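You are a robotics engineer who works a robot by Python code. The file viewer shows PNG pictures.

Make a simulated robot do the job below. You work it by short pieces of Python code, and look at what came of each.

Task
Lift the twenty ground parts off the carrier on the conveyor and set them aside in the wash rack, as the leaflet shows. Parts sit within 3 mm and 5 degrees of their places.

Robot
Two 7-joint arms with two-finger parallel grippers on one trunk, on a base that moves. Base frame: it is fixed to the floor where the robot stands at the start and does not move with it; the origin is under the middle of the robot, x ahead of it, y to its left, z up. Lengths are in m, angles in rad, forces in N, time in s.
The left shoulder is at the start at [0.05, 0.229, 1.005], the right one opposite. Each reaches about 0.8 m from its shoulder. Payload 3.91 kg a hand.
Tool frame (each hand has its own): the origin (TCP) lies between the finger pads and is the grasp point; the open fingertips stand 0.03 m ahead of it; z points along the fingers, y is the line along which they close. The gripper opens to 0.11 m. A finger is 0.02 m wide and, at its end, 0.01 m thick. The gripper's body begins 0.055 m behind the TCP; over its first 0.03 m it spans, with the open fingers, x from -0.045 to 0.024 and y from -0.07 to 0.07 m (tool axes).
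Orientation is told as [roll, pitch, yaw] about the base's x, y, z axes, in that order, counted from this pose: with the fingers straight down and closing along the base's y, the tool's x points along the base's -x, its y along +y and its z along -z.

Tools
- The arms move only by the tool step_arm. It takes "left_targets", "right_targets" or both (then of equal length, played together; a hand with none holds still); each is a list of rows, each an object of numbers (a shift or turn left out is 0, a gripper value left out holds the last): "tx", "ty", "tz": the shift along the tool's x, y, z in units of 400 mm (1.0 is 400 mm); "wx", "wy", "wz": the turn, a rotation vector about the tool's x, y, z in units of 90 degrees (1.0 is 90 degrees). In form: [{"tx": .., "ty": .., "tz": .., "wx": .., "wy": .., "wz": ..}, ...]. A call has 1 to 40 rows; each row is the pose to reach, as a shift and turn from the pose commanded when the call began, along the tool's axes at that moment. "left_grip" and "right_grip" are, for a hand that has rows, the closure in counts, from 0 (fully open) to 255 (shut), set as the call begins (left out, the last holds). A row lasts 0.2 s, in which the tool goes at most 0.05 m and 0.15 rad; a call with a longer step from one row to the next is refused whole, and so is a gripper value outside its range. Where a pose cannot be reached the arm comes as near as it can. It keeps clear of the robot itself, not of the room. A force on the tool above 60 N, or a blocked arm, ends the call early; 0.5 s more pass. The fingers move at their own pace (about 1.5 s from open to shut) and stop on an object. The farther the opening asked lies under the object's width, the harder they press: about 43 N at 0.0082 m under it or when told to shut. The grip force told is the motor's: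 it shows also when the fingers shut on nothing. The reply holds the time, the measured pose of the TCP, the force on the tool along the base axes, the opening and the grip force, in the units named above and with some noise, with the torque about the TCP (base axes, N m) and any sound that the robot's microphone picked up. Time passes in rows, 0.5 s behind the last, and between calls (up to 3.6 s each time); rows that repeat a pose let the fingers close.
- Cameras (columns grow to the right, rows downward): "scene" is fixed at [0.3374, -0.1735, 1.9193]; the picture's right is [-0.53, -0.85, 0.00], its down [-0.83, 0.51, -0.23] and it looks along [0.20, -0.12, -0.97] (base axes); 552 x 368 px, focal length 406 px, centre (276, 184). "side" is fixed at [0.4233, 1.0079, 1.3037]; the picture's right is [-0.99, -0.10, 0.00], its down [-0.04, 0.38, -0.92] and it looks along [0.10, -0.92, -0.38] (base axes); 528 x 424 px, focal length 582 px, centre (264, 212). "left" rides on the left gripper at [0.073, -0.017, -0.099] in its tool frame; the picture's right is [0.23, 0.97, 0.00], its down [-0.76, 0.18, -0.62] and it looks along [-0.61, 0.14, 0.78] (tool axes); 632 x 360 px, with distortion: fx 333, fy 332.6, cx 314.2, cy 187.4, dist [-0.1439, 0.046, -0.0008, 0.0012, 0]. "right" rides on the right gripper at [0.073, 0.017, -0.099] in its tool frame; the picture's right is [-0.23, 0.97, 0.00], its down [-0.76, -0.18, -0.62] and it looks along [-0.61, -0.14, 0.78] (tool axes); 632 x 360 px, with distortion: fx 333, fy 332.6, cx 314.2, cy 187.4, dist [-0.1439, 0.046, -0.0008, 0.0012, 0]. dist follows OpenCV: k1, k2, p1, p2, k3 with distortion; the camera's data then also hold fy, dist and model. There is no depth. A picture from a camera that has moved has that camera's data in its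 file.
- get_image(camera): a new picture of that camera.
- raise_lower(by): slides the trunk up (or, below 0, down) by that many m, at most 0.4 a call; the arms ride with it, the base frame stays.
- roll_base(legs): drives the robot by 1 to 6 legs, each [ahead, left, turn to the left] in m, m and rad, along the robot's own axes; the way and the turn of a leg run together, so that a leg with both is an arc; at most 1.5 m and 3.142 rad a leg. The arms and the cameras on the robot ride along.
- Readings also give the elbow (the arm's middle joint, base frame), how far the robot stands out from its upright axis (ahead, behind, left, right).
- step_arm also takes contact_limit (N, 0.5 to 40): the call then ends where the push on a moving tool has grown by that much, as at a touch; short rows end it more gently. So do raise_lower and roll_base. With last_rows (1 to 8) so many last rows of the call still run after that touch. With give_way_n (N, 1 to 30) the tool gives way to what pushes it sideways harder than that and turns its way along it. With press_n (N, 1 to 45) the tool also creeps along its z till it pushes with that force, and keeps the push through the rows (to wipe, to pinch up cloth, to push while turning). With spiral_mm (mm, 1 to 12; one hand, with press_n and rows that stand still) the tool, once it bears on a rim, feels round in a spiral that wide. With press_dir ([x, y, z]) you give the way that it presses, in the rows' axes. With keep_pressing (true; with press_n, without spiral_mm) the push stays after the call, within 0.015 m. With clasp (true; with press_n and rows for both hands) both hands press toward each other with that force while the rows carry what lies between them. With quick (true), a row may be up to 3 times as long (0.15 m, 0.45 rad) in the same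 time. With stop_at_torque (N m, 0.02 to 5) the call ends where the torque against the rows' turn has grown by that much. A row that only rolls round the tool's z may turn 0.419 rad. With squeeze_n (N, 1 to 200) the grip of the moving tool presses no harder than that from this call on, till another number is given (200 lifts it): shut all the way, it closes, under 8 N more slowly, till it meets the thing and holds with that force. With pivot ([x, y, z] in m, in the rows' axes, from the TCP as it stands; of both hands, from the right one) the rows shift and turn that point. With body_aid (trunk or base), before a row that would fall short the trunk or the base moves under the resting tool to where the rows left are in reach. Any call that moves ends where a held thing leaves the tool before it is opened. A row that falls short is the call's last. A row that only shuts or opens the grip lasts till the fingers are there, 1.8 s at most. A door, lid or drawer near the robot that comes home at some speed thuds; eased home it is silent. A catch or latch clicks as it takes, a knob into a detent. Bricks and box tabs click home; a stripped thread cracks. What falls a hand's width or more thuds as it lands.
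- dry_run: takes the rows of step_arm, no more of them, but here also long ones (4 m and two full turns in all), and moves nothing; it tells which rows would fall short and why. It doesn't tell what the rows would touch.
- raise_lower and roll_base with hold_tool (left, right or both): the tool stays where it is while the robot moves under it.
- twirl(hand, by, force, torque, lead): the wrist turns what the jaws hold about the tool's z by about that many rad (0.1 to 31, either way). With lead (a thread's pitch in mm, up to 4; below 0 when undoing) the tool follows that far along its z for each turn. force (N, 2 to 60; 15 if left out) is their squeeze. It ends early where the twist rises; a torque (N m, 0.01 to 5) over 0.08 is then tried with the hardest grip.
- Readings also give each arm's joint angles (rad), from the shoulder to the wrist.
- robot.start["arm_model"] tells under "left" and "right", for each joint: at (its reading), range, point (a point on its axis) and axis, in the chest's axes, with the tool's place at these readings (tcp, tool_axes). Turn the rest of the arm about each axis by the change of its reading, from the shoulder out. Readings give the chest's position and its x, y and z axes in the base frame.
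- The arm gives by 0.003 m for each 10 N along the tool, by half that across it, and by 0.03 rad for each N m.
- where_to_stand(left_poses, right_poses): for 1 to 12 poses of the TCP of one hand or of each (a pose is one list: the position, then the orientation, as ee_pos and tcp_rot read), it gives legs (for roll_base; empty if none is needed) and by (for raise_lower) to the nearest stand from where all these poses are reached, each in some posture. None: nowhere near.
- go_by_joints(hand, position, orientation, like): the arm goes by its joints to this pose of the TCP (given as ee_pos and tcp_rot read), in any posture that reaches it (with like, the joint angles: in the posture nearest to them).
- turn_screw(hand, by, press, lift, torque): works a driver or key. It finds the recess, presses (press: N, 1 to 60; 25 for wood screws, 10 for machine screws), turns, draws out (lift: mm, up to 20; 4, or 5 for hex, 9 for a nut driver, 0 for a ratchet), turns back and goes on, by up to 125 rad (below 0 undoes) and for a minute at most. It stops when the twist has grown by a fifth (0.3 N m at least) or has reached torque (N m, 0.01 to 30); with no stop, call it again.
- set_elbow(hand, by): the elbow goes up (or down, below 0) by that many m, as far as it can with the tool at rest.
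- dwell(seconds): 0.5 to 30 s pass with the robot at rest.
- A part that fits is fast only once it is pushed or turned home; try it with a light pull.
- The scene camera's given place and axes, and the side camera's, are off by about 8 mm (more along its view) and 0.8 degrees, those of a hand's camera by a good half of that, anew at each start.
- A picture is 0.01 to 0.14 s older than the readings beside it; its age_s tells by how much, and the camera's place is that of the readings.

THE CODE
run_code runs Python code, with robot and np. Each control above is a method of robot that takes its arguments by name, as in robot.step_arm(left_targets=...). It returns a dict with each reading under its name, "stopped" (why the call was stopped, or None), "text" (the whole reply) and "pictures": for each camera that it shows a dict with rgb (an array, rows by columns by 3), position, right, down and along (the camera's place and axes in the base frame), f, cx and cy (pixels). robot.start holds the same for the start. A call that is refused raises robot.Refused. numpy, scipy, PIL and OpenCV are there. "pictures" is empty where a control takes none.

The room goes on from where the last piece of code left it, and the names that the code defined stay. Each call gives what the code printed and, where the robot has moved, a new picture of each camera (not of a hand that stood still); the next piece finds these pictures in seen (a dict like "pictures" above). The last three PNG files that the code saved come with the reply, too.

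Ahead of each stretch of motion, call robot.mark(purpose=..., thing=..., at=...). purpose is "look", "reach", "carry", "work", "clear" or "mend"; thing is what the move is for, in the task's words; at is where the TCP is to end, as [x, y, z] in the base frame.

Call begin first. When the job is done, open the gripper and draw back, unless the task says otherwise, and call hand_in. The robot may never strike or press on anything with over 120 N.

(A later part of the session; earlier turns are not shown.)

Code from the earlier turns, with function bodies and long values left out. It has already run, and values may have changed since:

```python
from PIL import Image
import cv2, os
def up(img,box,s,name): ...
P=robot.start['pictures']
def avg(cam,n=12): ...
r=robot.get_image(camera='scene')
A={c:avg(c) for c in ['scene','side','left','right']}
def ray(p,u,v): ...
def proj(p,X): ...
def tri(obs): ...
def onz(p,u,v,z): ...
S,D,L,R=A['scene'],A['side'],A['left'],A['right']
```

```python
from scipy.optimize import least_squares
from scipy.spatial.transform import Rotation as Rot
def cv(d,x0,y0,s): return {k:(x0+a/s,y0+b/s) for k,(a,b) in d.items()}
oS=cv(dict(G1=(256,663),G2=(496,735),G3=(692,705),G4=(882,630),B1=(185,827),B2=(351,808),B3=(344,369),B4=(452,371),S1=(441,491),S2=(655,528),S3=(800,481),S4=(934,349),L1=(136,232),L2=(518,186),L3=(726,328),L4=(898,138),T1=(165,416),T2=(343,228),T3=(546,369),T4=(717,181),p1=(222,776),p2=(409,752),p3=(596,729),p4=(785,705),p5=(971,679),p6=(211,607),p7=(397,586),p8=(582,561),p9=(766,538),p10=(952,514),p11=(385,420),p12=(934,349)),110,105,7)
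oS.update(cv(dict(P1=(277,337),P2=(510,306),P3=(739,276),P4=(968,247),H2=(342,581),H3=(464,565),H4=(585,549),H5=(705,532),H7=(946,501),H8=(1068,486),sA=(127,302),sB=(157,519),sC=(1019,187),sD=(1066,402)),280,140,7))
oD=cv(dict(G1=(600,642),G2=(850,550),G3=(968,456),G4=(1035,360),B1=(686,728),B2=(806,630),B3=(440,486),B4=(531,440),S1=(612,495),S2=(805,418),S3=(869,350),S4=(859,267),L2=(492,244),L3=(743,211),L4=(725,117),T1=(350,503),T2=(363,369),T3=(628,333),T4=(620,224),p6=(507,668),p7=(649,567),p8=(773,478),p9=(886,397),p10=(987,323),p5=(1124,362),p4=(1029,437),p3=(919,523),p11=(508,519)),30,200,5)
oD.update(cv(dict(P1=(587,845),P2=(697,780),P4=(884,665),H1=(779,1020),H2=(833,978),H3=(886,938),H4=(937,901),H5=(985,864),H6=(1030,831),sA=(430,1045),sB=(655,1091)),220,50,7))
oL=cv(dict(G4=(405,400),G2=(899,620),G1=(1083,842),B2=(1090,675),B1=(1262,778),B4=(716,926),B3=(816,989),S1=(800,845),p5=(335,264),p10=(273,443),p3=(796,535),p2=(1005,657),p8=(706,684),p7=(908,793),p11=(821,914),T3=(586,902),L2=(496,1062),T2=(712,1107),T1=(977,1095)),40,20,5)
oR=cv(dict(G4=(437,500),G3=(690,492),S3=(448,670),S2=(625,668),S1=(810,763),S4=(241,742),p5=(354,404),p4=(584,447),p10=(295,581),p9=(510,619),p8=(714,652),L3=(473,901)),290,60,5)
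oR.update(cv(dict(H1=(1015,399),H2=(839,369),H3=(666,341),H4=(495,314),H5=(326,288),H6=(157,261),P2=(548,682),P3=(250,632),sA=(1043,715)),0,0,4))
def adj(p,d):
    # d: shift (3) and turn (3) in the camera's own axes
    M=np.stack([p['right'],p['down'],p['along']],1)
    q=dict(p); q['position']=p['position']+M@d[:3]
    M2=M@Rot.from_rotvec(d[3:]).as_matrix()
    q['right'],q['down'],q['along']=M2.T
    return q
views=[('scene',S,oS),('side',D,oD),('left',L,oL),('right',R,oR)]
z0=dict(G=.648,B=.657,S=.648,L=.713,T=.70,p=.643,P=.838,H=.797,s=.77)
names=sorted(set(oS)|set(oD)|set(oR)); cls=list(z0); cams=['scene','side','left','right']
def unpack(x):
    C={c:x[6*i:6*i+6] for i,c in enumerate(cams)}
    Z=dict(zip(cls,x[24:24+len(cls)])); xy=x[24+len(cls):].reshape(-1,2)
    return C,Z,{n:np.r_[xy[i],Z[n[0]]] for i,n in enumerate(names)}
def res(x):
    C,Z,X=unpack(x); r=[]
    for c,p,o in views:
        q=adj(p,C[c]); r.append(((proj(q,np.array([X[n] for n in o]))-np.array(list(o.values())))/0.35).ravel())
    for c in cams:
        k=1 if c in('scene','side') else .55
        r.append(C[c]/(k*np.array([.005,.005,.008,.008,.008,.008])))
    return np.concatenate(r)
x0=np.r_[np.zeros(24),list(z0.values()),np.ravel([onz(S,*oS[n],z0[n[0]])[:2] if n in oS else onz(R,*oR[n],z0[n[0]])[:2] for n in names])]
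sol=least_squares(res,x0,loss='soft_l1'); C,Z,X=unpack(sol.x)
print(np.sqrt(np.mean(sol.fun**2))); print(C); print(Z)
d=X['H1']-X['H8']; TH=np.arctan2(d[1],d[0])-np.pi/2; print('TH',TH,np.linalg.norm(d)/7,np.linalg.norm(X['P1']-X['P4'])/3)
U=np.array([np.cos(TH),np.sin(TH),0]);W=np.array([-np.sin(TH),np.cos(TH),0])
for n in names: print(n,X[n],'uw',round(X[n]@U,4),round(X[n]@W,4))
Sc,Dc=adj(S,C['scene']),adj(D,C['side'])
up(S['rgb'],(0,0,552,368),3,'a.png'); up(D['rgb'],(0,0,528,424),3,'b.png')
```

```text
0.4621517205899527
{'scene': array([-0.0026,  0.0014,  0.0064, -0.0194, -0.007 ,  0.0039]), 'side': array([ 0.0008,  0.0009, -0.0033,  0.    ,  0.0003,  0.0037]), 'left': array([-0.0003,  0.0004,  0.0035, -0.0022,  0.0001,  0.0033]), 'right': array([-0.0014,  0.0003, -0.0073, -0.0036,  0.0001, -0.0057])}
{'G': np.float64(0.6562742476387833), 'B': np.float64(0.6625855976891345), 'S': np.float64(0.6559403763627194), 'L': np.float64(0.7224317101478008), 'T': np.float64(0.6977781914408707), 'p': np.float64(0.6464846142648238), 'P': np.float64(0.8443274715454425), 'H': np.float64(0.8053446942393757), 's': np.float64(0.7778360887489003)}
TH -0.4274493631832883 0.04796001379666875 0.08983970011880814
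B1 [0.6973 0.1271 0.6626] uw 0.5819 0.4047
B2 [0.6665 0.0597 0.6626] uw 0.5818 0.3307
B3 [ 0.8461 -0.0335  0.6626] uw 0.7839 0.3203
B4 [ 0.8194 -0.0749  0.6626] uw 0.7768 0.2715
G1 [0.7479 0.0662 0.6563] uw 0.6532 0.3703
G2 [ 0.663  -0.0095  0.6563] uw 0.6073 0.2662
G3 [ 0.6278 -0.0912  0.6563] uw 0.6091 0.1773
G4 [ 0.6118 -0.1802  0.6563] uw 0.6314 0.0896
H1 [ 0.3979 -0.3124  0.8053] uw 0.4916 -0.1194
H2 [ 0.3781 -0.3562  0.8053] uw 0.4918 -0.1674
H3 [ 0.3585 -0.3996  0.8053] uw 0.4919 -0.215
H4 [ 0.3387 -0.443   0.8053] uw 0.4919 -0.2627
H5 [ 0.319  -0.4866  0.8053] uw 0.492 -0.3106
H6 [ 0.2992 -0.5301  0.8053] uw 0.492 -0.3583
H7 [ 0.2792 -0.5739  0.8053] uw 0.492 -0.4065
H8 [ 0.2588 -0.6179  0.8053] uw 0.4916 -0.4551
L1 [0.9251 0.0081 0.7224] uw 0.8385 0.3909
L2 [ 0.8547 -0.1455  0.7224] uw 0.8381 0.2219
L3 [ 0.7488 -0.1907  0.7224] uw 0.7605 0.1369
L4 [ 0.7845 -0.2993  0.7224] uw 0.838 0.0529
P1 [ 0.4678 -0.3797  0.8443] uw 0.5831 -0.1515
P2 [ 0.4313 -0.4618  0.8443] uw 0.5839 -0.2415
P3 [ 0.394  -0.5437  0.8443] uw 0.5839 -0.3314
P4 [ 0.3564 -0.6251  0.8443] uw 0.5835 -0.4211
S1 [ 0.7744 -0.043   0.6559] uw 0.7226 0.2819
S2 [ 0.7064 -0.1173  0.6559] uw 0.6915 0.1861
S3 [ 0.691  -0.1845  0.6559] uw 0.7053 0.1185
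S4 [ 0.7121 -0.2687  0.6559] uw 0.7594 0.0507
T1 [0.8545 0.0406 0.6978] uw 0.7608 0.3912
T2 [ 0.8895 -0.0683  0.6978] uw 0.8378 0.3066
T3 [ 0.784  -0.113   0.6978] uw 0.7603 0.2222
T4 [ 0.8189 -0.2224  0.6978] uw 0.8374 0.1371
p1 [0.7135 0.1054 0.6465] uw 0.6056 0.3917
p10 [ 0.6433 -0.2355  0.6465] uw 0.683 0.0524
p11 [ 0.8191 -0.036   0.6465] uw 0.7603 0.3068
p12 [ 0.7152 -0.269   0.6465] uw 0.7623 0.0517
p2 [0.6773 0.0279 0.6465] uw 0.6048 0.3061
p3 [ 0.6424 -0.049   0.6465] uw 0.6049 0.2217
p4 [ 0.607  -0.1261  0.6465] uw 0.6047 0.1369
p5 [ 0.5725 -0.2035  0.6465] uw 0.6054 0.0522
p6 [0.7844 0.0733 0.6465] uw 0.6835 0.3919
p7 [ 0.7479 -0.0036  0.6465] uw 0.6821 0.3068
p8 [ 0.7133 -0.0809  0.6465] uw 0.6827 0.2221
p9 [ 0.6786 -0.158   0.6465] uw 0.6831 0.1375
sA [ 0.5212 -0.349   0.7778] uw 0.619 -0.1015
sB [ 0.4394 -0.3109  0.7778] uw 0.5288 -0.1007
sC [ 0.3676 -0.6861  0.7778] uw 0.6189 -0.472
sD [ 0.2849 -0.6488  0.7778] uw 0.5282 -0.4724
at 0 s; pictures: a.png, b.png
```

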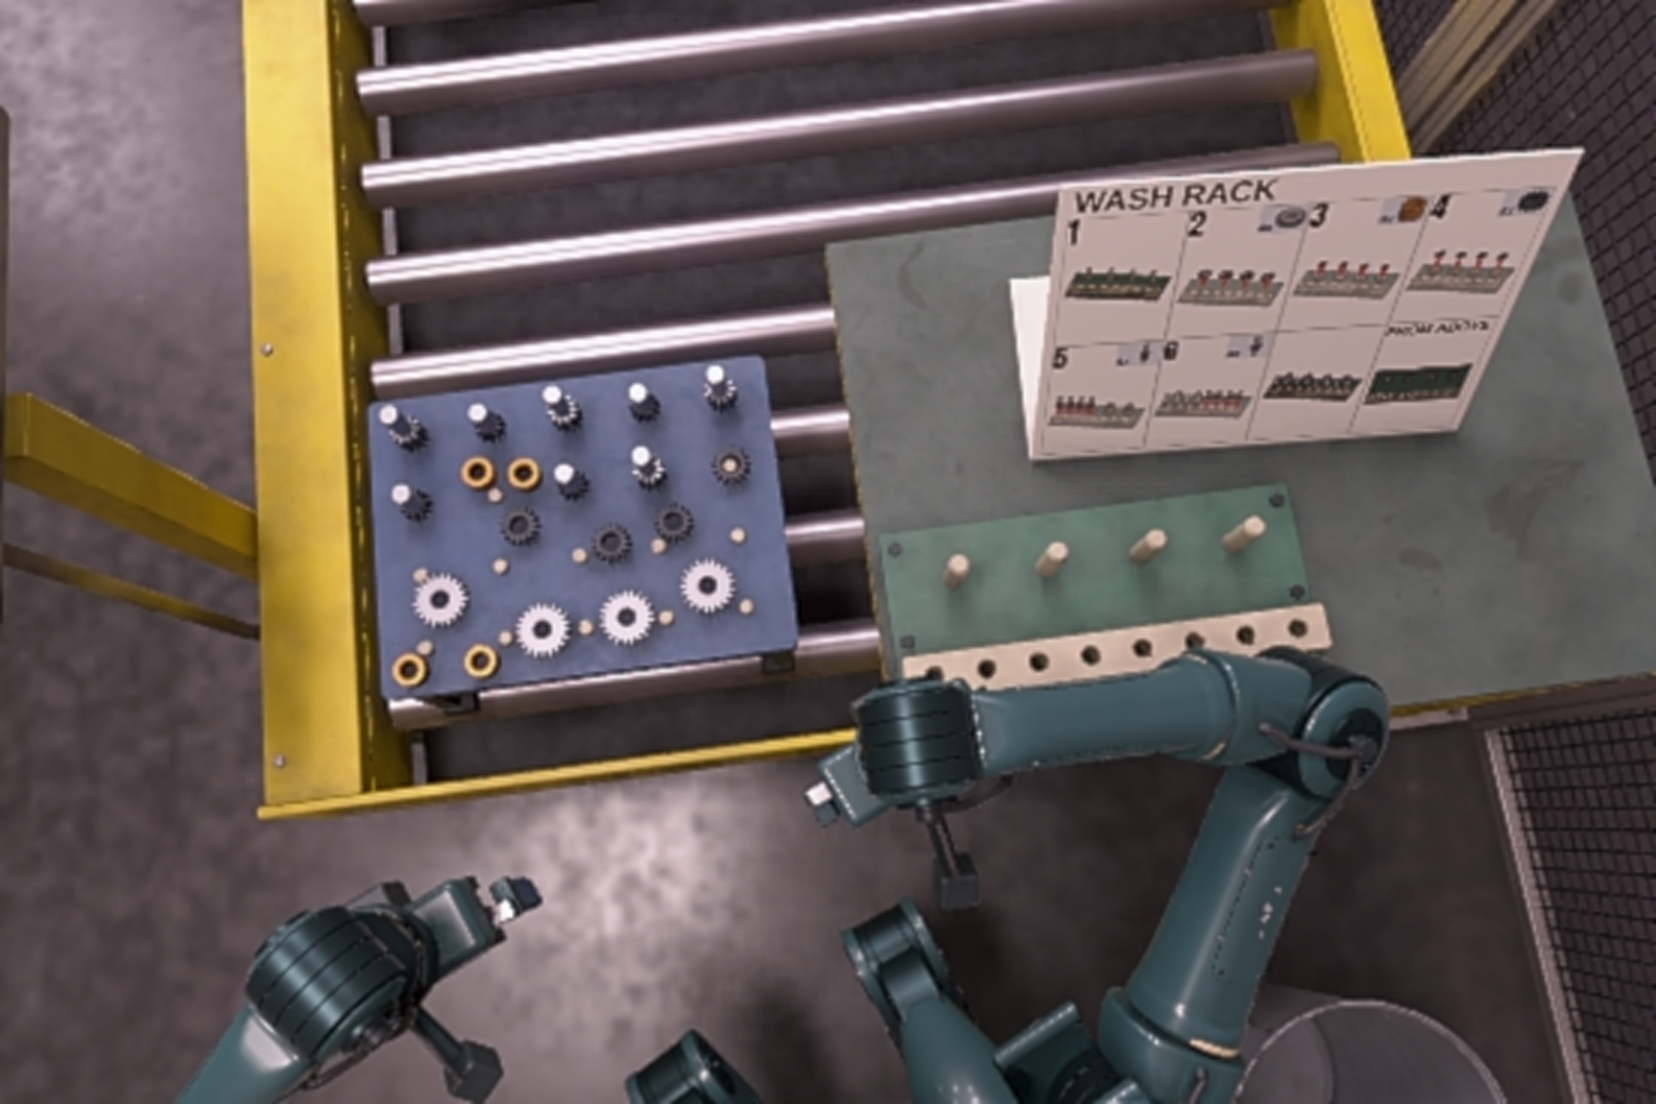

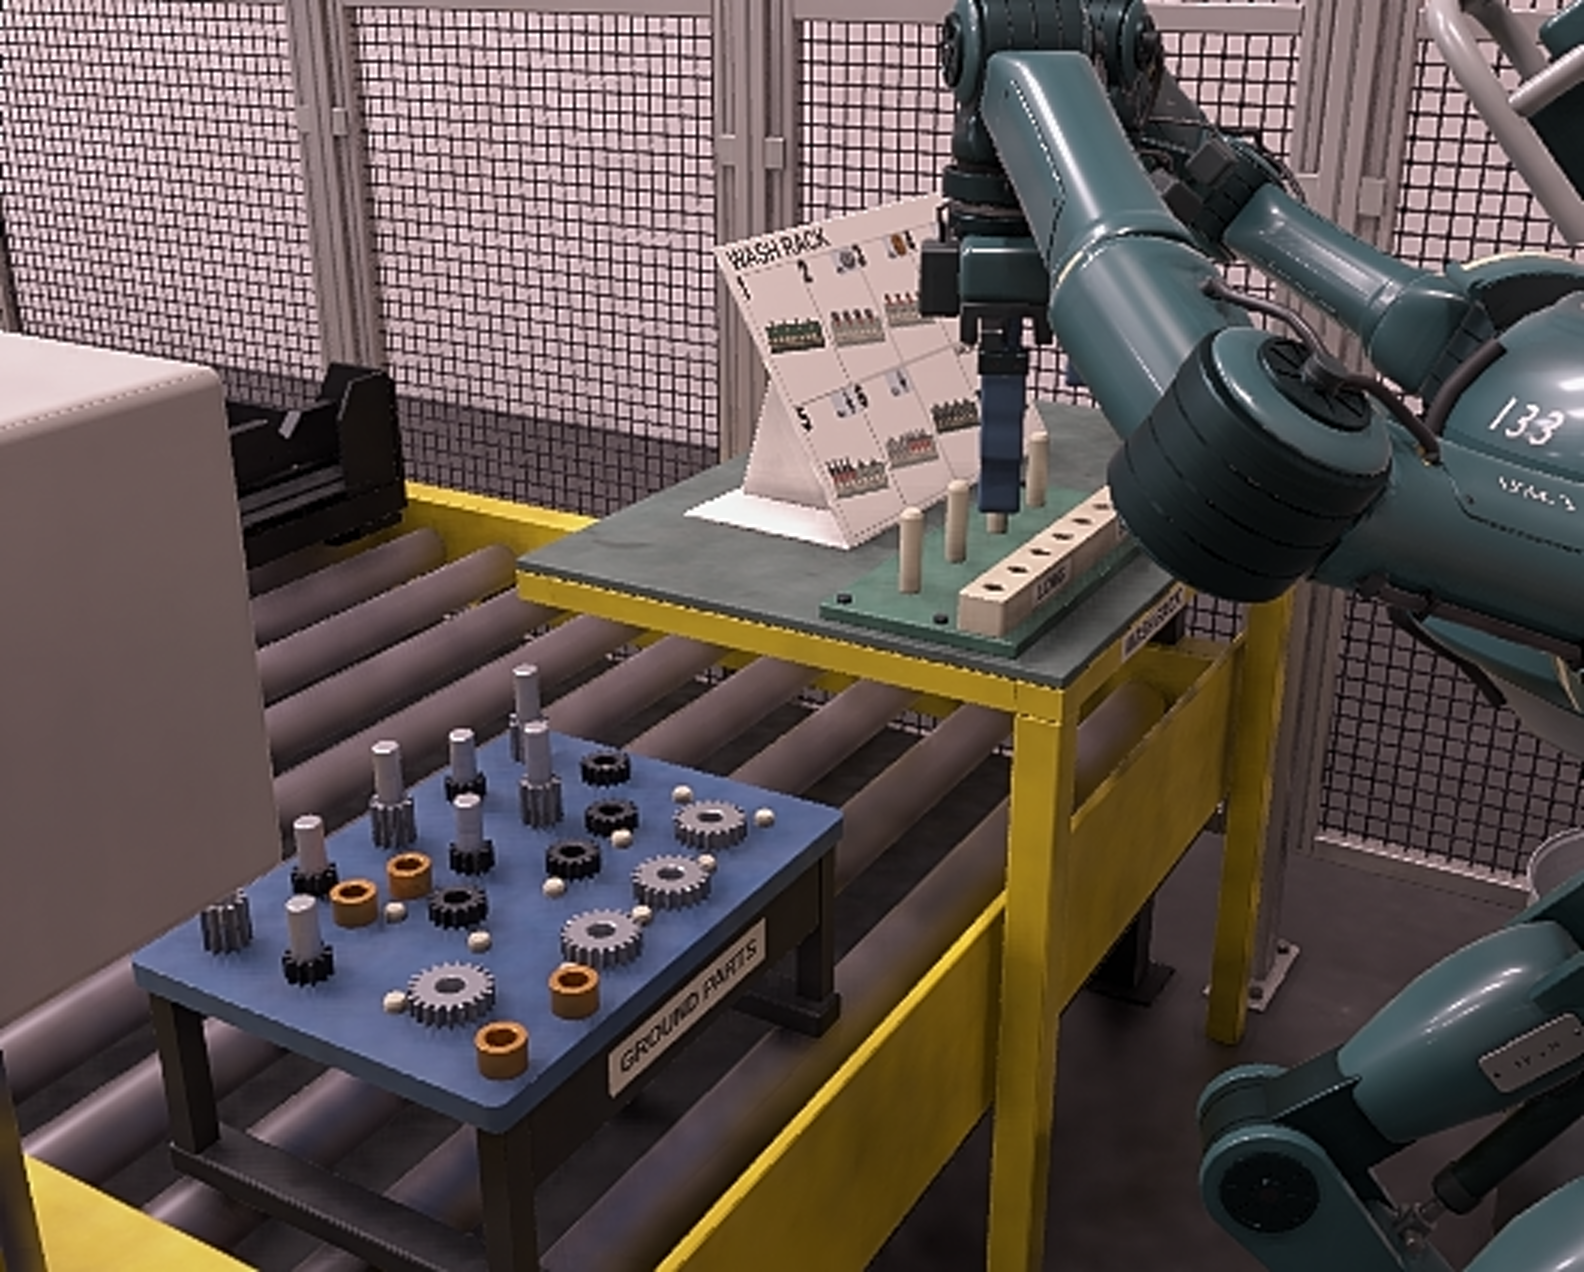

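```python
def uw(X): return np.array([X@U,X@W,X[2]])
def fuw(u,w,z): return u*U+w*W+np.array([0,0,z])
def t2(a,b): 
    X,e=tri([(Sc,a[0]/3,a[1]/3),(Dc,b[0]/3,b[1]/3)]); return uw(X),e
print('table far-left corner',t2((826,244),(519,562)))
print('leaflet top-left',t2((1060,186),(716,245)))
print('leaflet bot-left',t2((1030,461),(850,547)))
print('leaflet top-right',uw(onz(Sc,1584/3,150/3,t2((1060,186),(716,245))[0][2])))
print('carrier near-right',t2((799,648),(846,812)))
print('carrier near-left',t2((380,698),(497,1112)))
print('carrier far-left',t2((368,405),(130,960)))
print('rack plate far-left',t2((879,536),(820,603)))
print('table near-left',uw(onz(Dc,1065/3,680/3,0.762)))
print('left knee',t2((690,1075),(1262,1125)))
for z in (.55,.6,.65): print('end bar',z,uw(onz(Sc,260/3,818/3,z)),uw(onz(Sc,850/3,740/3,z)),uw(onz(Dc,1003/3,893/3,z)),uw(onz(Dc,660/3,1265/3,z)))
print('foot right table leg',uw(onz(Dc,1228/3,1042/3,0)),'fence foot',uw(onz(Dc,1260/3,990/3,0)))
for z in (.3,.4,.5): print('bin',z,uw(onz(Sc,1360/3,1003/3,z)),uw(onz(Sc,1240/3,1090/3,z)),uw(onz(Dc,1530/3,880/3,z)))
for z in (.8,.9,1.0,1.1,1.2): print('box',z,uw(onz(Sc,8/3,115/3,z)),uw(onz(Dc,215/3,372/3,z)),uw(onz(Dc,280/3,870/3,z)))
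pose=lambda n,dz,yaw=TH:[*map(float,X[n]+[0,0,dz]),0,0,float(yaw)]
for s in (['G1','G4','P1','P4'],['B1','B3','P1','P4'],['L1','L4','H1','H4'],['T1','T2','H5','H8'],['L1','B1','L4','H8','P4']):
    print(s,robot.where_to_stand(right_poses=[pose(n,0.02 if n[0] in 'GB' else 0) for n in s])['text'])
print(robot.where_to_stand(left_poses=[pose(n,0.) for n in ['L1','T2','H1','H4']])['text'])
```

```text
table far-left corner (array([ 0.9487, -0.0788,  0.7573]), [0.0016, 0.0016])
leaflet top-left (array([ 0.84  , -0.2544,  1.0283]), [0.0014, 0.0014])
leaflet bot-left (array([ 0.692 , -0.2462,  0.7652]), [0.0002, 0.0002])
leaflet top-right [ 0.8172 -0.6724  1.0283]
carrier near-right (array([0.5567, 0.0031, 0.6402]), [0.0014, 0.0014])
carrier near-left (array([0.5582, 0.4427, 0.6403]), [0.0017, 0.0017])
carrier far-left (array([0.8831, 0.4398, 0.6403]), [0.0011, 0.0011])
rack plate far-left (array([ 0.6346, -0.0887,  0.774 ]), [0.0002, 0.0002])
table near-left [ 0.4069 -0.0678  0.762 ]
left knee (array([0.1561, 0.1687, 0.6027]), [0.0116, 0.0116])
end bar 0.55 [0.4579 0.6139 0.55  ] [ 0.4588 -0.0396  0.55  ] [ 0.4566 -0.0854  0.55  ] [0.4576 0.4186 0.55  ]
end bar 0.6 [0.4551 0.5908 0.6   ] [ 0.4559 -0.0388  0.6   ] [ 0.424  -0.0072  0.6   ] [0.4249 0.4635 0.6   ]
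end bar 0.65 [0.4522 0.5677 0.65  ] [ 0.453  -0.0379  0.65  ] [0.3915 0.0711 0.65  ] [0.3923 0.5083 0.65  ]
foot right table leg [ 0.4239 -0.7561  0.    ] fence foot [ 0.4228 -0.8892  0.    ]
bin 0.3 [ 0.0684 -0.634   0.3   ] [-0.0126 -0.4652  0.3   ] [ 0.119  -0.7997  0.3   ]
bin 0.4 [ 0.0876 -0.5956  0.4   ] [ 0.0117 -0.4373  0.4   ] [ 0.1037 -0.611   0.4   ]
bin 0.5 [ 0.1069 -0.5573  0.5   ] [ 0.036  -0.4094  0.5   ] [ 0.0883 -0.4223  0.5   ]
box 0.8 [1.1805 0.7336 0.8   ] [ 1.6099 -0.333   0.8   ] [0.6623 0.4901 0.8   ]
box 0.9 [1.1085 0.6663 0.9   ] [ 1.2836 -0.0497  0.9   ] [0.524  0.6101 0.9   ]
box 1.0 [1.0365 0.599  1.    ] [0.9574 0.2336 1.    ] [0.3857 0.7301 1.    ]
box 1.1 [0.9646 0.5317 1.1   ] [0.6311 0.5168 1.1   ] [0.2474 0.8502 1.1   ]
box 1.2 [0.8926 0.4643 1.2   ] [0.3049 0.8001 1.2   ] [0.1091 0.9702 1.2   ]
['G1', 'G4', 'P1', 'P4'] legs: [[0.15, 0.075, 0.0], [0.0, 0.0, 0.524]]
by: 0.0
['B1', 'B3', 'P1', 'P4'] legs: [[0.15, 0.075, 0.0], [0.0, 0.0, 0.524]]
by: 0.0
['L1', 'L4', 'H1', 'H4'] legs: [[0.225, 0.15, 0.0], [0.0, 0.0, 0.524]]
by: -0.1
['T1', 'T2', 'H5', 'H8'] legs: [[0.225, 0.15, 0.0], [0.0, 0.0, 0.262]]
by: -0.1
['L1', 'B1', 'L4', 'H8', 'P4'] legs: None
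by: None
legs: [[0.225, 0.15, 0.0], [0.0, 0.0, -1.571]]
by: 0.0
at 0 s; pictures: scene, side
```

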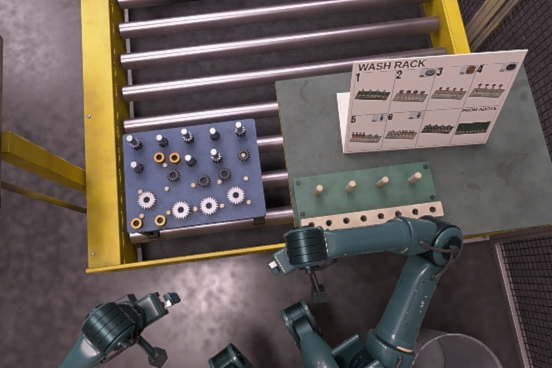

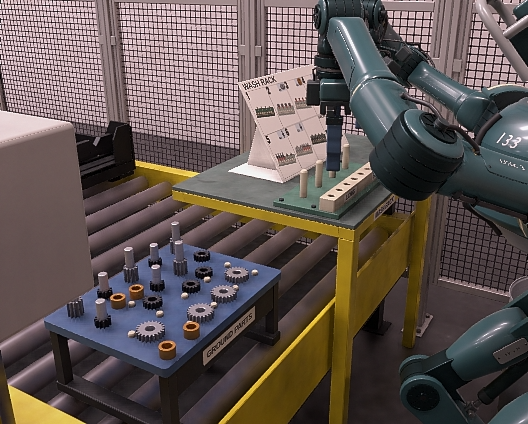

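```python
up(S['rgb'],(190,280,370,368),8,'a.png'); up(D['rgb'],(380,250,528,424),7,'b.png')
for z in (.4,.45,.5,.55,.6):
    print(z,[onz(Sc,a/3,b/3,z)[:2].round(3).tolist() for a,b in((628,1080),(695,1030),(840,935),(910,900))])
o,d=ray(Dc,1265/3,1185/3); o2,d2=ray(Dc,1198/3,1120/3)
for y in(.1,.15,.2): print(o+d*(y-o[1])/d[1],o2+d2*(y-o2[1])/d2[1])
am=robot.start['arm_model']['right']
AX=np.array(am['axis']);AX/=np.linalg.norm(AX,axis=1)[:,None];PT=np.array(am['point']);Q0=np.array(am['at']);RG=np.array(am['range'])
TCP0=np.array(am['tcp']);TA0=np.array(am['tool_axes']).T
def rv(a,t):
    K=np.array([[0,-a[2],a[1]],[a[2],0,-a[0]],[-a[1],a[0],0]]);return np.eye(3)+np.sin(t)*K+(1-np.cos(t))*K@K
def fk(q):
    Rm=np.eye(3);t=np.zeros(3);pts=[];axs=[]
    for i in range(7):
        pts.append(Rm@PT[i]+t);axs.append(Rm@AX[i])
        Ri=rv(AX[i],q[i]-Q0[i]);t=t+Rm@(PT[i]-Ri@PT[i]);Rm=Rm@Ri
    return Rm@TCP0+t,Rm@TA0,np.array(pts),np.array(axs)
for j4 in (0.035,0.2,0.4,0.6,0.8,1,2,2.3,2.5):
    q=Q0.copy();q[3]=j4;p=fk(q)[2];print(j4,np.linalg.norm(p[5]-p[1]))
```

```text
0.4 [[0.212, 0.195], [0.218, 0.101], [0.219, -0.1], [0.209, -0.193]]
0.45 [[0.216, 0.183], [0.222, 0.092], [0.223, -0.103], [0.214, -0.192]]
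0.5 [[0.221, 0.171], [0.226, 0.083], [0.227, -0.105], [0.218, -0.191]]
0.55 [[0.225, 0.159], [0.23, 0.074], [0.231, -0.107], [0.222, -0.191]]
0.6 [[0.229, 0.147], [0.234, 0.065], [0.235, -0.11], [0.226, -0.19]]
[0.2198 0.1    0.565 ] [0.2651 0.1    0.6115]
[0.2309 0.15   0.6056] [0.2738 0.15   0.6495]
[0.242  0.2    0.6462] [0.2824 0.2    0.6875]
0.035 0.6105218525102768
0.2 0.6108719948704929
0.4 0.6057287922811665
0.6 0.5945350351925677
0.8 0.5774026657343558
1 0.554503029796447
2 0.3633926095905255
2.3 0.28590562270131503
2.5 0.23058599792876747
at 0 s; pictures: a.png, b.png
```

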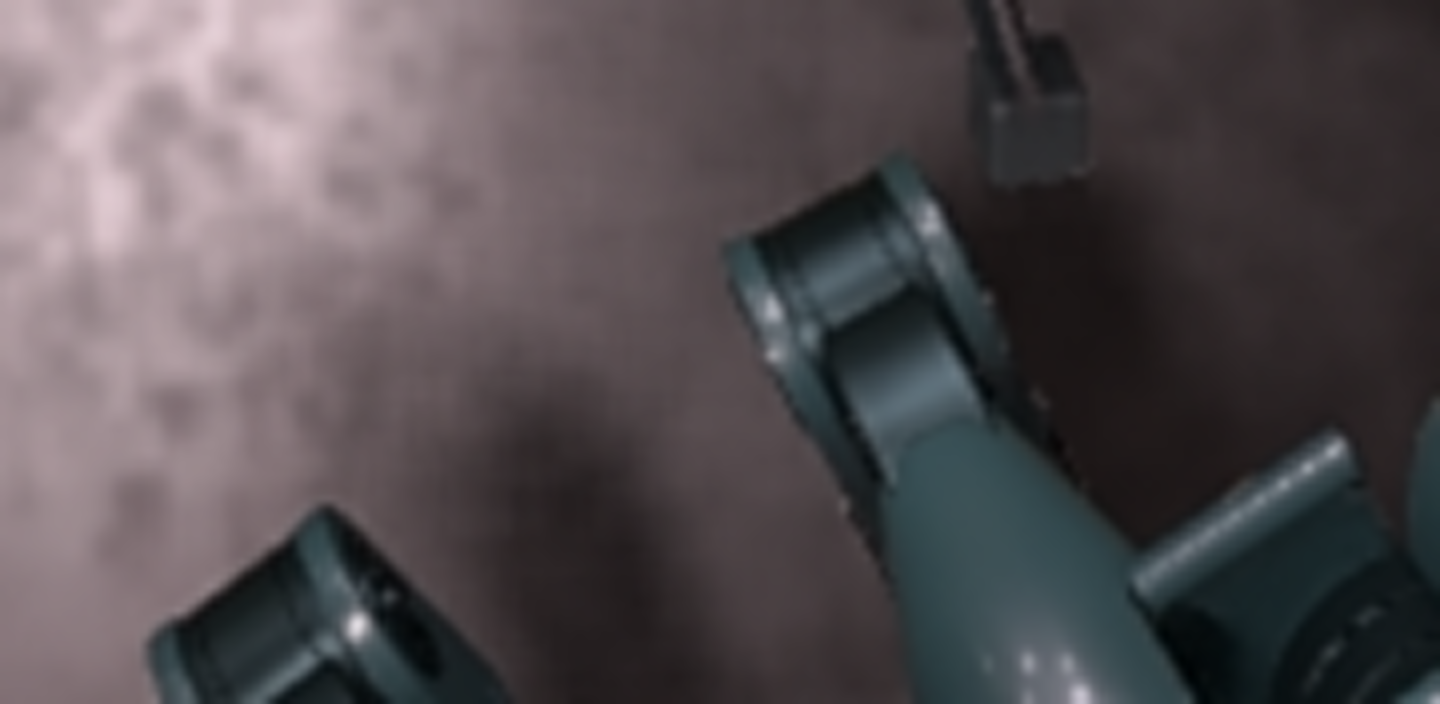

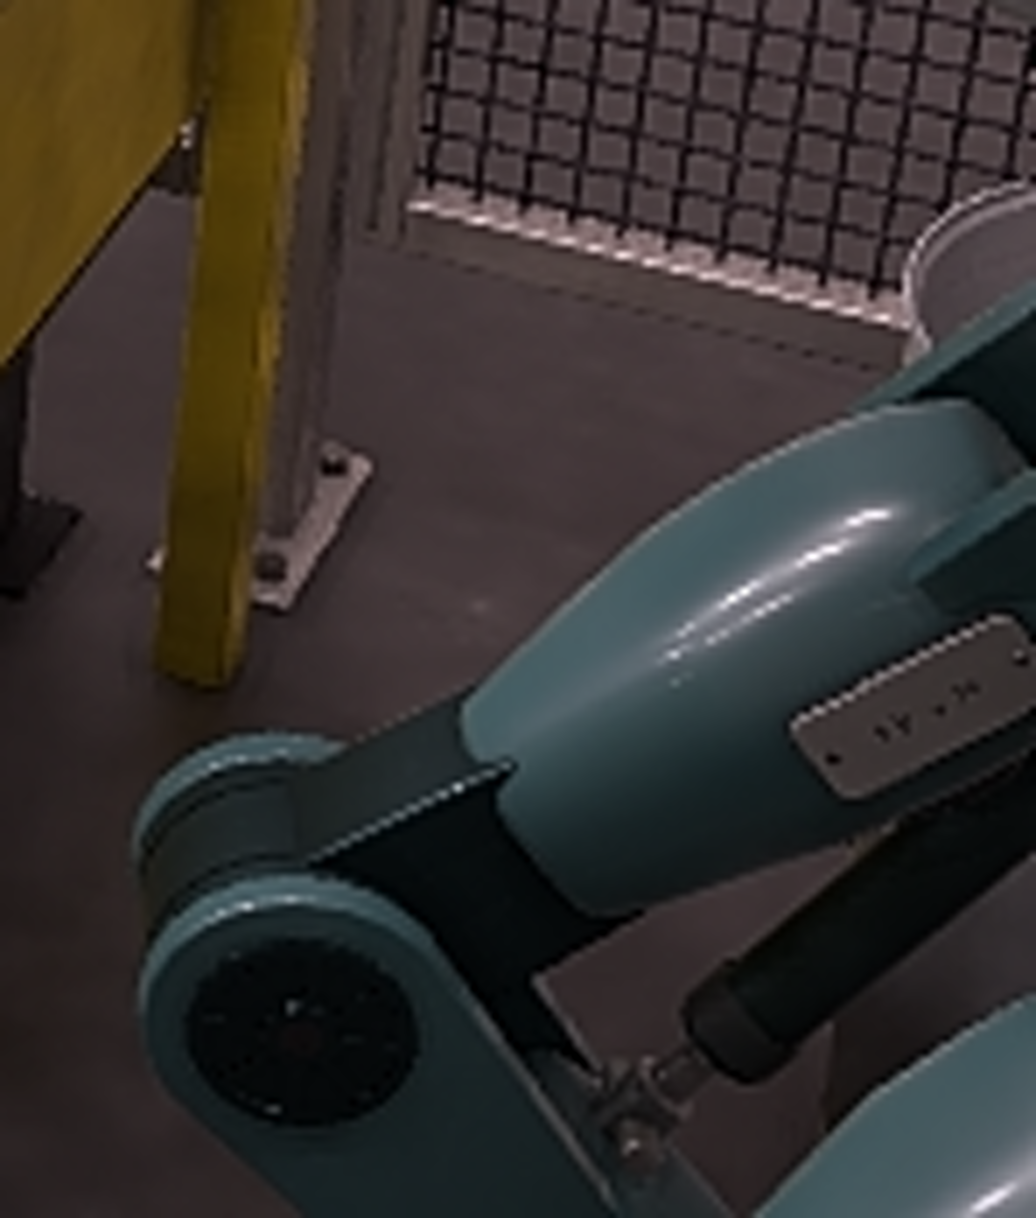

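```python
RD=np.diag([-1.,1,-1])
def Rtool(yaw,pitch=0,roll=0): return Rot.from_euler('xyz',[roll,pitch,yaw]).as_matrix()@RD
# table of arm postures: j1..j4 -> elbow, wrist (chest frame)
def ik(p,Rm,q,it=60,bias=None):
    q=q.copy()
    for k in range(it):
        t,Rc,pts,axs=fk(q)
        e=np.r_[p-t,0.3*Rot.from_matrix(Rm@Rc.T).as_rotvec()]
        J=np.vstack([np.cross(axs,t-pts).T,0.3*axs.T])
        Ji=J.T@np.linalg.inv(J@J.T+1e-4*np.eye(6))
        g=-0.002*(1/np.maximum(RG[:,1]-q,.02)**2-1/np.maximum(q-RG[:,0],.02)**2)
        g+=np.r_[np.cross(axs[:3],pts[3]-pts[:3])[:,2],0,0,0,0]*max(0,0.02-pts[3][2])*8
        dq=Ji@e+(np.eye(7)-Ji@J)@np.clip(g*3,-.15,.15)*(k<it-5)
        q=np.clip(q+dq*min(1,.3/max(abs(dq).max(),1e-9)),RG[:,0],RG[:,1])
    t,Rc,pts,_=fk(q)
    return q,np.linalg.norm(p-t)+0.3*np.linalg.norm(Rot.from_matrix(Rm@Rc.T).as_rotvec()),pts
def study(bu,bw,phi,lst,zs=1.005,verbose=True):
    h=TH+np.radians(phi);B=fuw(bu,bw,zs);Rb=Rot.from_euler('z',h).as_matrix();q=Q0.copy();out=[]
    for n,z,yr in lst:
        p=Rb.T@(np.r_[X[n][:2],z]-B);q,e,pts=ik(p,Rb.T@Rtool(TH+np.radians(yr)),q)
        m=np.minimum(q-RG[:,0],RG[:,1]-q);el=uw(Rb@pts[3]+B)
        out.append(f"{n}:{'X' if e>.002 else ''}j{m.argmin()+1} {m.min():.2f}")
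        if verbose: print(n,round(e,4),q.round(2),'elbow',el.round(2),'d',round(np.linalg.norm(pts[5]-pts[1]),3))
    print((bu,bw,phi),' '.join(out))
lst=[('B1',.673,0),('G1',.673,0),('L1',.73,0),('T2',.7,0),('B3',.673,0),('L4',.73,0),('G4',.673,-30),('P1',.90,-90),('P1',.81,-90),('H1',.93,-90),('H1',.885,-90),('H4',.93,-90),('P4',.9,-90),('H8',.9,-90)]
for st in [(.125,.125,65),(.125,.16,55),(.12,.19,45),(.125,.24,30),(.19,.3,0),(.09,.15,45)]:
    study(*st,lst,verbose=False)
study(.125,.16,55,lst)
```

```text
(0.125, 0.125, 65) B1:j3 0.40 G1:j3 0.39 L1:j3 0.43 T2:j3 0.42 B3:j3 0.39 L4:j7 0.53 G4:j4 0.31 P1:Xj2 0.00 P1:Xj2 0.00 H1:Xj2 0.00 H1:Xj2 0.00 H4:Xj2 0.00 P4:Xj2 0.00 H8:Xj2 0.00
(0.125, 0.16, 55) B1:j3 0.40 G1:j3 0.40 L1:j3 0.48 T2:j3 0.40 B3:j3 0.37 L4:j7 0.51 G4:j4 0.36 P1:Xj2 0.00 P1:Xj2 0.00 H1:Xj2 0.00 H1:Xj2 0.00 H4:Xj2 0.00 P4:Xj2 0.00 H8:Xj2 0.00
(0.12, 0.19, 45) B1:j3 0.41 G1:j3 0.40 L1:Xj4 0.30 T2:j3 0.47 B3:j3 0.35 L4:j7 0.45 G4:j4 0.44 P1:j2 0.06 P1:j2 0.08 H1:Xj2 0.00 H1:Xj2 0.00 H4:Xj2 0.00 P4:j2 0.20 H8:j2 0.03
(0.125, 0.24, 30) B1:j3 0.41 G1:j3 0.39 L1:Xj4 0.30 T2:Xj4 0.01 B3:Xj1 0.00 L4:Xj1 0.00 G4:Xj1 0.00 P1:Xj1 0.00 P1:Xj1 0.00 H1:Xj1 0.00 H1:Xj1 0.00 H4:Xj1 0.00 P4:Xj1 0.00 H8:Xj1 0.00
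(0.19, 0.3, 0) B1:j2 0.22 G1:j2 0.26 L1:Xj2 0.00 T2:Xj4 0.00 B3:Xj2 0.01 L4:Xj1 0.00 G4:Xj1 0.00 P1:Xj1 0.00 P1:Xj1 0.00 H1:Xj1 0.00 H1:Xj1 0.00 H4:Xj1 0.00 P4:Xj1 0.00 H8:Xj1 0.00
(0.09, 0.15, 45) B1:j3 0.39 G1:j3 0.37 L1:Xj4 0.00 T2:Xj4 0.00 B3:Xj2 0.00 L4:Xj2 0.00 G4:Xj2 0.00 P1:Xj2 0.00 P1:Xj1 0.00 H1:Xj2 0.00 H1:Xj1 0.00 H4:Xj1 0.00 P4:Xj1 0.00 H8:Xj1 0.00
B1 0.0 [ 1.66  0.74 -2.16  1.68 -1.56  1.04 -1.27] elbow [0.64 0.15 1.02] d 0.436
G1 0.0 [ 1.66  0.88 -2.17  1.59 -1.51  1.04 -1.51] elbow [0.65 0.11 1.01] d 0.456
L1 0.0 [ 1.56  0.62 -2.08  0.55 -1.12  1.3  -2.32] elbow [0.63 0.19 0.99] d 0.598
T2 0.0 [ 1.62  0.91 -2.17  0.94 -1.19  1.15 -2.24] elbow [0.65 0.1  1.  ] d 0.562
B3 0.0 [ 1.63  0.94 -2.19  1.19 -1.3   1.06 -2.02] elbow [0.65 0.09 1.01] d 0.528
L4 0.0 [ 1.24  1.63 -1.55  1.33 -1.48  1.28 -2.49] elbow [ 0.6  -0.11  1.  ] d 0.504
G4 0.0 [ 0.87  1.83 -1.54  2.16 -1.82  0.94 -1.24] elbow [ 0.57 -0.14  1.04] d 0.324
P1 0.0898 [ 1.58  2.57 -1.27  2.11 -1.42  1.83 -1.19] elbow [ 0.35 -0.24  1.01] d 0.335
P1 0.0853 [ 0.76  2.57 -1.69  2.15 -1.09  0.81 -1.4 ] elbow [ 0.39 -0.18  1.18] d 0.325
H1 0.193 [ 1.8   2.57 -0.99  2.41 -1.19  2.01 -1.  ] elbow [ 0.35 -0.24  0.96] d 0.257
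H1 0.2205 [ 1.81  2.57 -1.2   2.5  -1.36  2.01 -1.1 ] elbow [ 0.35 -0.24  0.95] d 0.231
H4 0.3179 [ 1.78  2.57 -1.04  2.06 -1.45  2.01 -1.56] elbow [ 0.35 -0.24  0.96] d 0.348
P4 0.0176 [ 1.22  2.57 -1.61  1.01 -1.19  1.54 -2.2 ] elbow [ 0.36 -0.23  1.09] d 0.554
H8 0.0286 [ 0.83  2.57 -2.26  1.02 -0.38  1.24 -2.68] elbow [ 0.38 -0.19  1.16] d 0.552
(0.125, 0.16, 55) B1:j3 0.40 G1:j3 0.40 L1:j3 0.48 T2:j3 0.40 B3:j3 0.37 L4:j7 0.51 G4:j4 0.36 P1:Xj2 0.00 P1:Xj2 0.00 H1:Xj2 0.00 H1:Xj2 0.00 H4:Xj2 0.00 P4:Xj2 0.00 H8:Xj2 0.00
at 0 s; pictures: none, as the robot has not moved
```

```python
def fk_batch4(q3,q4):
    q=Q0.copy();q[2]=q3;q[3]=q4;return fk(q)
SH=np.array([0.05,-0.229,0])
j4s=np.linspace(0.15,2.513,200);d4=np.array([np.linalg.norm(fk_batch4(Q0[2],j)[2][5]-SH) for j in j4s])
def sp1(a,u,v):
    u=u-a*(a@u);v=v-a*(a@v);return np.arctan2(a@np.cross(u,v),u@v)
def sp2(a1,a2,u,v):
    c=a1@a2;al=(c*(a2@u)-a1@v)/(c*c-1);be=(c*(a1@v)-a2@u)/(c*c-1);n=np.cross(a1,a2)
    g2=(u@u-al*al-be*be-2*al*be*c)/(n@n)
    if g2<0: return []
    return [(sp1(a1,z,v),sp1(a2,u,z)) for z in (al*a1+be*a2+s*np.sqrt(g2)*n for s in(1,-1))]
def wrap(x,i): 
    m=RG[i].mean();return (x-m+np.pi)%(2*np.pi)-np.pi+m
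def sols(p,Rm):
    wr=p-Rm[:,2]*0.19;d=np.linalg.norm(wr-SH)
    if d>d4.max() or d<d4.min(): return []
    q4=np.interp(d,d4[::-1],j4s[::-1]);out=[]
    R4=rv(AX[3],q4-Q0[3]);w4=PT[3]+R4@(PT[5]-PT[3])-SH
    for q3 in np.linspace(-2.56,0.5,40):
        R3=rv(AX[2],q3-Q0[2]);w3=R3@w4;w3*=d/np.linalg.norm(w3)
        for a,b in sp2(AX[0],AX[1],w3,wr-SH):
            R12=rv(AX[0],a)@rv(AX[1],b);Ra=R12@R3@R4;Rw=Ra.T@Rm@TA0.T
            for c,e in sp2(AX[4],AX[5],AX[6],Rw@AX[6]):
                Rr=(rv(AX[4],c)@rv(AX[5],e)).T@Rw;g=sp1(AX[6],AX[5],Rr@AX[5])
                q=np.array([wrap(v+Q0[i],i) for i,v in enumerate([a,b,q3-Q0[2],q4-Q0[3],c,e,g])])
                if q[5]>0 and (q>=RG[:,0]).all() and (q<=RG[:,1]).all(): out.append((q,SH+R12@R3@(PT[3]-SH)))
    return out
def study(su,sw,phi,lst,zs=1.005,verbose=False):
    f=np.radians(phi);bu=su-0.05*np.cos(f)-0.229*np.sin(f);bw=sw-0.05*np.sin(f)+0.229*np.cos(f)
    B=fuw(bu,bw,zs);Rb=Rot.from_euler('z',TH+f).as_matrix();out=[]
    for n,z,yr in lst:
        s=[(np.minimum(q-RG[:,0],RG[:,1]-q),q,e) for q,e in sols(Rb.T@(np.r_[X[n][:2],z]-B),Rb.T@Rtool(TH+np.radians(yr))) if e[2]+zs>0.95]
        if not s: out.append(n+':X');continue
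        m,q,e=max(s,key=lambda t:t[0].min());out.append(f"{n}:j{m.argmin()+1} {m.min():.2f}")
        if verbose: print(n,q.round(2),uw(Rb@e+B).round(2),len(s))
    print((su,sw,phi),'base',round(bu,3),round(bw,3),'kneegap',round(.457-bu-.22*np.cos(f)-.2*np.sin(f),3),' '.join(out))
la=[('B1',.673,0),('G1',.673,0),('B3',.673,0),('G4',.673,-30),('P1',.90,-90),('P1',.81,-90),('P4',.9,-90),('H7',.9,-90),('H8',.9,-90)]
lb=[('L1',.73,0),('T2',.7,0),('L4',.73,-30),('H1',.93,-90),('H1',.885,-90),('H2',.885,-90),('H4',.93,-90),('H6',.9,-90),('H7',.9,-90)]
for st in [(.25,.05,0),(.265,.06,20),(.285,.06,30),(.30,.06,38),(.317,.06,45)]: study(*st,la)
for st in [(.25,.25,0),(.285,.2,30),(.30,.18,38),(.317,.15,45),(.30,.2,45)]: study(*st,lb)
```

```text
(0.25, 0.05, 0) base 0.2 0.279 kneegap 0.037 B1:j2 0.22 G1:j2 0.29 B3:X G4:j4 0.71 P1:j2 0.58 P1:j4 0.62 P4:j1 0.48 H7:j6 0.53 H8:j6 0.56
(0.265, 0.06, 20) base 0.14 0.258 kneegap 0.042 B1:j2 0.61 G1:j2 0.69 B3:j4 0.52 G4:j4 0.64 P1:j6 0.53 P1:j4 0.59 P4:j6 0.57 H7:j2 0.40 H8:j2 0.50
(0.285, 0.06, 30) base 0.127 0.233 kneegap 0.039 B1:j3 0.71 G1:j6 0.74 B3:j4 0.73 G4:j4 0.56 P1:j2 0.38 P1:j2 0.45 P4:j2 0.48 H7:j6 0.24 H8:j2 0.35
(0.3, 0.06, 38) base 0.12 0.21 kneegap 0.041 B1:j6 0.73 G1:j6 0.75 B3:j6 0.76 G4:j4 0.51 P1:j2 0.26 P1:j2 0.26 P4:j2 0.37 H7:j2 0.15 H8:j2 0.27
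(0.317, 0.06, 45) base 0.12 0.187 kneegap 0.04 B1:j6 0.74 G1:j6 0.76 B3:j6 0.77 G4:j4 0.44 P1:j6 0.05 P1:j2 0.09 P4:j2 0.30 H7:j7 0.18 H8:j7 0.19
(0.25, 0.25, 0) base 0.2 0.479 kneegap 0.037 L1:j4 0.14 T2:j7 0.21 L4:X H1:j6 0.41 H1:j6 0.51 H2:j6 0.52 H4:j6 0.51 H6:X H7:X
(0.285, 0.2, 30) base 0.127 0.373 kneegap 0.039 L1:j7 0.52 T2:j7 0.48 L4:j7 0.53 H1:X H1:X H2:j2 0.07 H4:j6 0.22 H6:j7 0.42 H7:X
(0.3, 0.18, 38) base 0.12 0.33 kneegap 0.041 L1:j7 0.60 T2:j7 0.57 L4:j7 0.65 H1:X H1:X H2:j2 0.00 H4:j2 0.09 H6:j7 0.31 H7:X
(0.317, 0.15, 45) base 0.12 0.277 kneegap 0.04 L1:j6 0.68 T2:j7 0.67 L4:j6 0.71 H1:X H1:X H2:j1 0.04 H4:j7 0.21 H6:j7 0.17 H7:j7 0.25
(0.3, 0.2, 45) base 0.103 0.327 kneegap 0.057 L1:j7 0.61 T2:j7 0.55 L4:j7 0.59 H1:X H1:j2 0.18 H2:j7 0.19 H4:j7 0.13 H6:j7 0.30 H7:X
at 0 s; pictures: none, as the robot has not moved
```

```python
def avg(cam,n=10):
    ps=[robot.get_image(camera=cam)['pictures'][cam] for i in range(n)]
    p=dict(ps[-1]); p['rgb']=np.mean([q['rgb'].astype(float) for q in ps],0).round().astype(np.uint8)
    p['pstd']=np.std([q['position'] for q in ps],0)
    p['position']=np.mean([q['position'] for q in ps],0)
    M=np.mean([np.stack([q['right'],q['down'],q['along']],1) for q in ps],0);u_,_,vt=np.linalg.svd(M);M=u_@vt
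    p['right'],p['down'],p['along']=M.T
    return p
t=avg('right');print(t['pstd'],t['position']-R['position'],t['along']-R['along'])
robot.mark(purpose='reach',thing='large gears on the carrier',at=[0.567,-0.061,1.038])
r=robot.roll_base(legs=[[0.22,0.168,0.0]]);print(r['text'])
```

```text
[0. 0. 0.] [0. 0. 0.] [-0. -0. -0.]
time_s: 2.0
left_ee_pos: [0.6262, 0.2706, 1.0557]
left_tcp_rot: [-0.002, 0.002, 0.003]
left_force: [0.5, 0.7, 1.3]
left_wrist_torque: [-0.01, 0.01, -0.01]
left_width: 0.1098
left_gripper_force: 0.1
left_joint angles: [1.93, 0.475, -1.253, 1.63, -1.185, 2.011, -1.845]
left_elbow: [0.5318, 0.5225, 1.1107]
right_ee_pos: [0.5679, -0.0597, 1.0387]
right_tcp_rot: [-0.002, 0.002, 0.002]
right_force: [0.4, 0.5, -1.3]
right_wrist_torque: [-0.03, 0.02, 0.01]
right_width: 0.1102
right_gripper_force: 0.1
right_joint angles: [2.005, 0.949, -1.312, 1.967, -1.058, 2.011, -1.974]
right_elbow: [0.4456, -0.2973, 1.0916]
trunk travel left (down, up): [-0.225, 0.278]
robot x, y, heading: [0.2194, 0.1668, -0.001]
stands out: [0.45, 0.295, 0.422, 0.536]
chest position: [0.2212, 0.1695, 1.0049]
chest axes: [[1.0, 0.0015, -0.0007], [-0.0015, 1.0, -0.0008], [0.0007, 0.0008, 1.0]]
at 2 s; pictures: scene, right, left, side
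```

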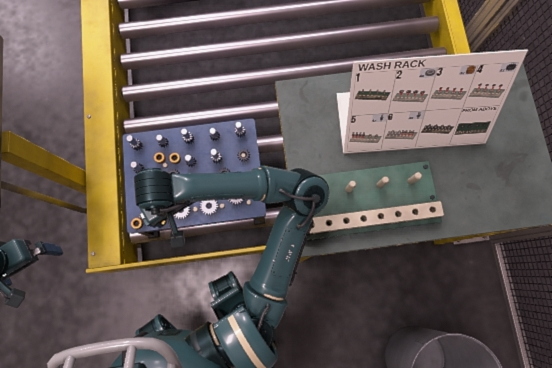

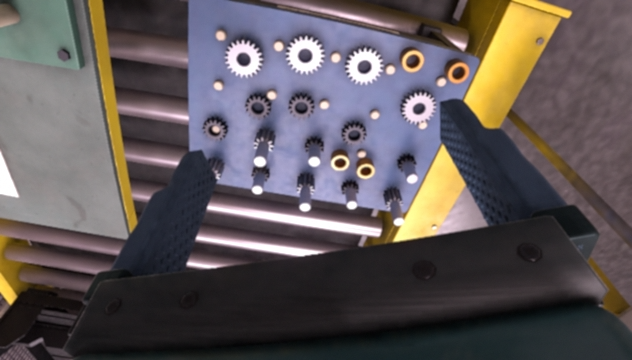

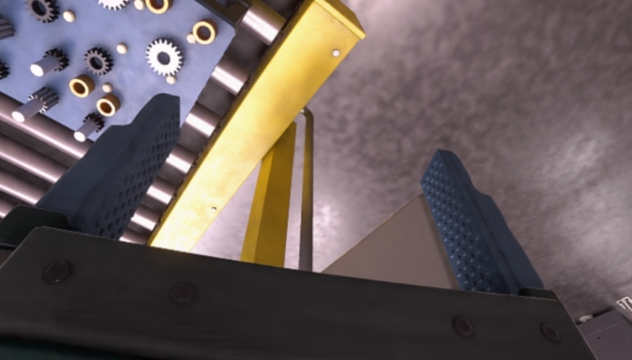

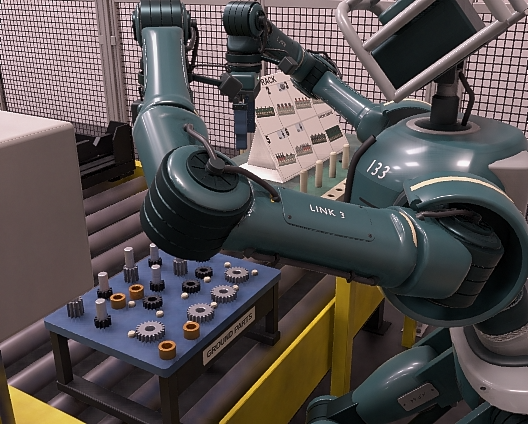

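```python
from scipy.ndimage import map_coordinates, gaussian_filter1d
R1=avg('right');L1p=avg('left')
print(R1['position']-seen['right']['position'],R1['along']-seen['right']['along'],np.abs(R1['rgb'].astype(float)-seen['right']['rgb']).mean())
def rays(p,uv):
    uv=np.asarray(uv,float).reshape(-1,1,2);fy=p.get('fy',p['f'])
    K=np.array([[p['f'],0,p['cx']],[0,fy,p['cy']],[0,0,1]])
    xy=cv2.undistortPointsIter(uv,K,np.array(p.get('dist',np.zeros(5)),float),None,None,(3,50,1e-9))[:,0]
    return xy[:,:1]*p['right']+xy[:,1:]*p['down']+p['along']
def ortho(p,c,half,z,res=0.0002,e1=None,e2=None):
    # view of the plane z from above; right = -W, up = U
    e1=-W if e1 is None else e1; e2=-U if e2 is None else e2
    hx,hy=(half,half) if np.isscalar(half) else half
    a,b=np.meshgrid(np.arange(-hx,hx,res),np.arange(-hy,hy,res))
    Pts=np.r_[c[:2],z]+a[...,None]*e1+b[...,None]*e2
    uv=(proj(p,Pts.reshape(-1,3))-.5).reshape(*a.shape,2).astype(np.float32)
    return cv2.remap(p['rgb'],uv[...,0],uv[...,1],cv2.INTER_CUBIC)
def samp(p,Pts,ch=None):
    g=p['rgb'].astype(float);g=g.mean(2) if ch is None else g@np.array(ch)
    uv=proj(p,Pts.reshape(-1,3))-.5
    return map_coordinates(g,[uv[:,1],uv[:,0]],order=3,mode='nearest').reshape(Pts.shape[:-1])
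def fitcirc(p,c,r,sign,win=.004,ang=None,ch=None,it=3,fixr=False,e1=np.array([1.,0,0]),e2=np.array([0,1.,0])):
    # sign +1: brighter outside
    c=np.array(c,float);th=np.linspace(0,2*np.pi,72,endpoint=False) if ang is None else ang
    D_=np.cos(th)[:,None]*e1+np.sin(th)[:,None]*e2
    for k in range(it):
        rr=r+np.linspace(-win,win,61)
        v=samp(p,c+D_[:,None]*rr[None,:,None],ch);g=sign*gaussian_filter1d(v,2,axis=1,order=1,mode='nearest')
        i=g[:,1:-1].argmax(1)+1;a_,b_,c_=[g[np.arange(len(th)),i+o] for o in(-1,0,1)]
        e=rr[i]+np.clip(.5*(a_-c_)/(a_-2*b_+c_-1e-9),-1,1)*(rr[1]-rr[0]);w=np.clip(b_/np.median(b_),0,1)
        xy=np.c_[np.cos(th),np.sin(th)]*e[:,None]
        s=least_squares(lambda x:w*(np.hypot(*(xy-x[:2]).T)-(r if fixr else x[2]))*1e3,[0,0,r],loss='cauchy',f_scale=.2)
        c=c+s.x[0]*e1+s.x[1]*e2
        if not fixr:r=s.x[2]
        win=max(win*.7,.0015)
    return c,r,float(np.median(abs(s.fun)))
Rc=adj(R1,C['right'])
Image.fromarray(ortho(Rc,fuw(.72,.22,0),(.24,.18),Z['G'],.00035)).save('a.png')
for n in names:
    if n[0]=='G': c,r,e=fitcirc(Rc,X[n],.009,1,.007)
    elif n[0]=='B': c,r,e=fitcirc(Rc,X[n],.01,1,.006)
    elif n[0] in 'LT': c,r,e=fitcirc(Rc,X[n],.008,-1,.006)
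    elif n[0]=='S': c,r,e=fitcirc(Rc,X[n],.009,1,.005)
    else: continue
    print(n,(uw(c-X[n])*1e3).round(1),round(r*2e3,1),round(e,2))
up(R1['rgb'],(180,0,490,240),5,'b.png')
```

```text
[-0.  0. -0.] [ 0.      0.     -0.0001] 1.0220566690107828
B1 [0.8 0.9 0. ] 19.7 0.07
B2 [0.9 0.9 0. ] 20.3 0.06
B3 [2.5 1.6 0. ] 19.3 0.14
B4 [2. 1. 0.] 19.6 0.11
G1 [0.9 1.1 0. ] 19.8 0.06
G2 [1.1 0.3 0. ] 20.2 0.08
G3 [1.2 0.7 0. ] 20.2 0.05
G4 [1.5 1.  0. ] 20.0 0.05
L1 [1.4 2.1 0. ] 19.2 0.11
L2 [2.  1.4 0. ] 19.1 0.05
L3 [2.1 1.4 0. ] 19.0 0.18
L4 [ 2.7 -1.6  0. ] 20.9 0.54
S1 [1.3 1.2 0. ] 20.1 0.1
S2 [1.4 1.5 0. ] 20.3 0.04
S3 [1.7 1.1 0. ] 20.3 0.06
S4 [2.3 1.2 0. ] 20.3 0.14
T1 [0.8 1.2 0. ] 18.6 0.19
T2 [2.2 1.6 0. ] 19.2 0.19
T3 [1.6 0.9 0. ] 18.9 0.14
T4 [2.7 1.2 0. ] 19.0 0.18
at 2 s; pictures: a.png, b.png
```

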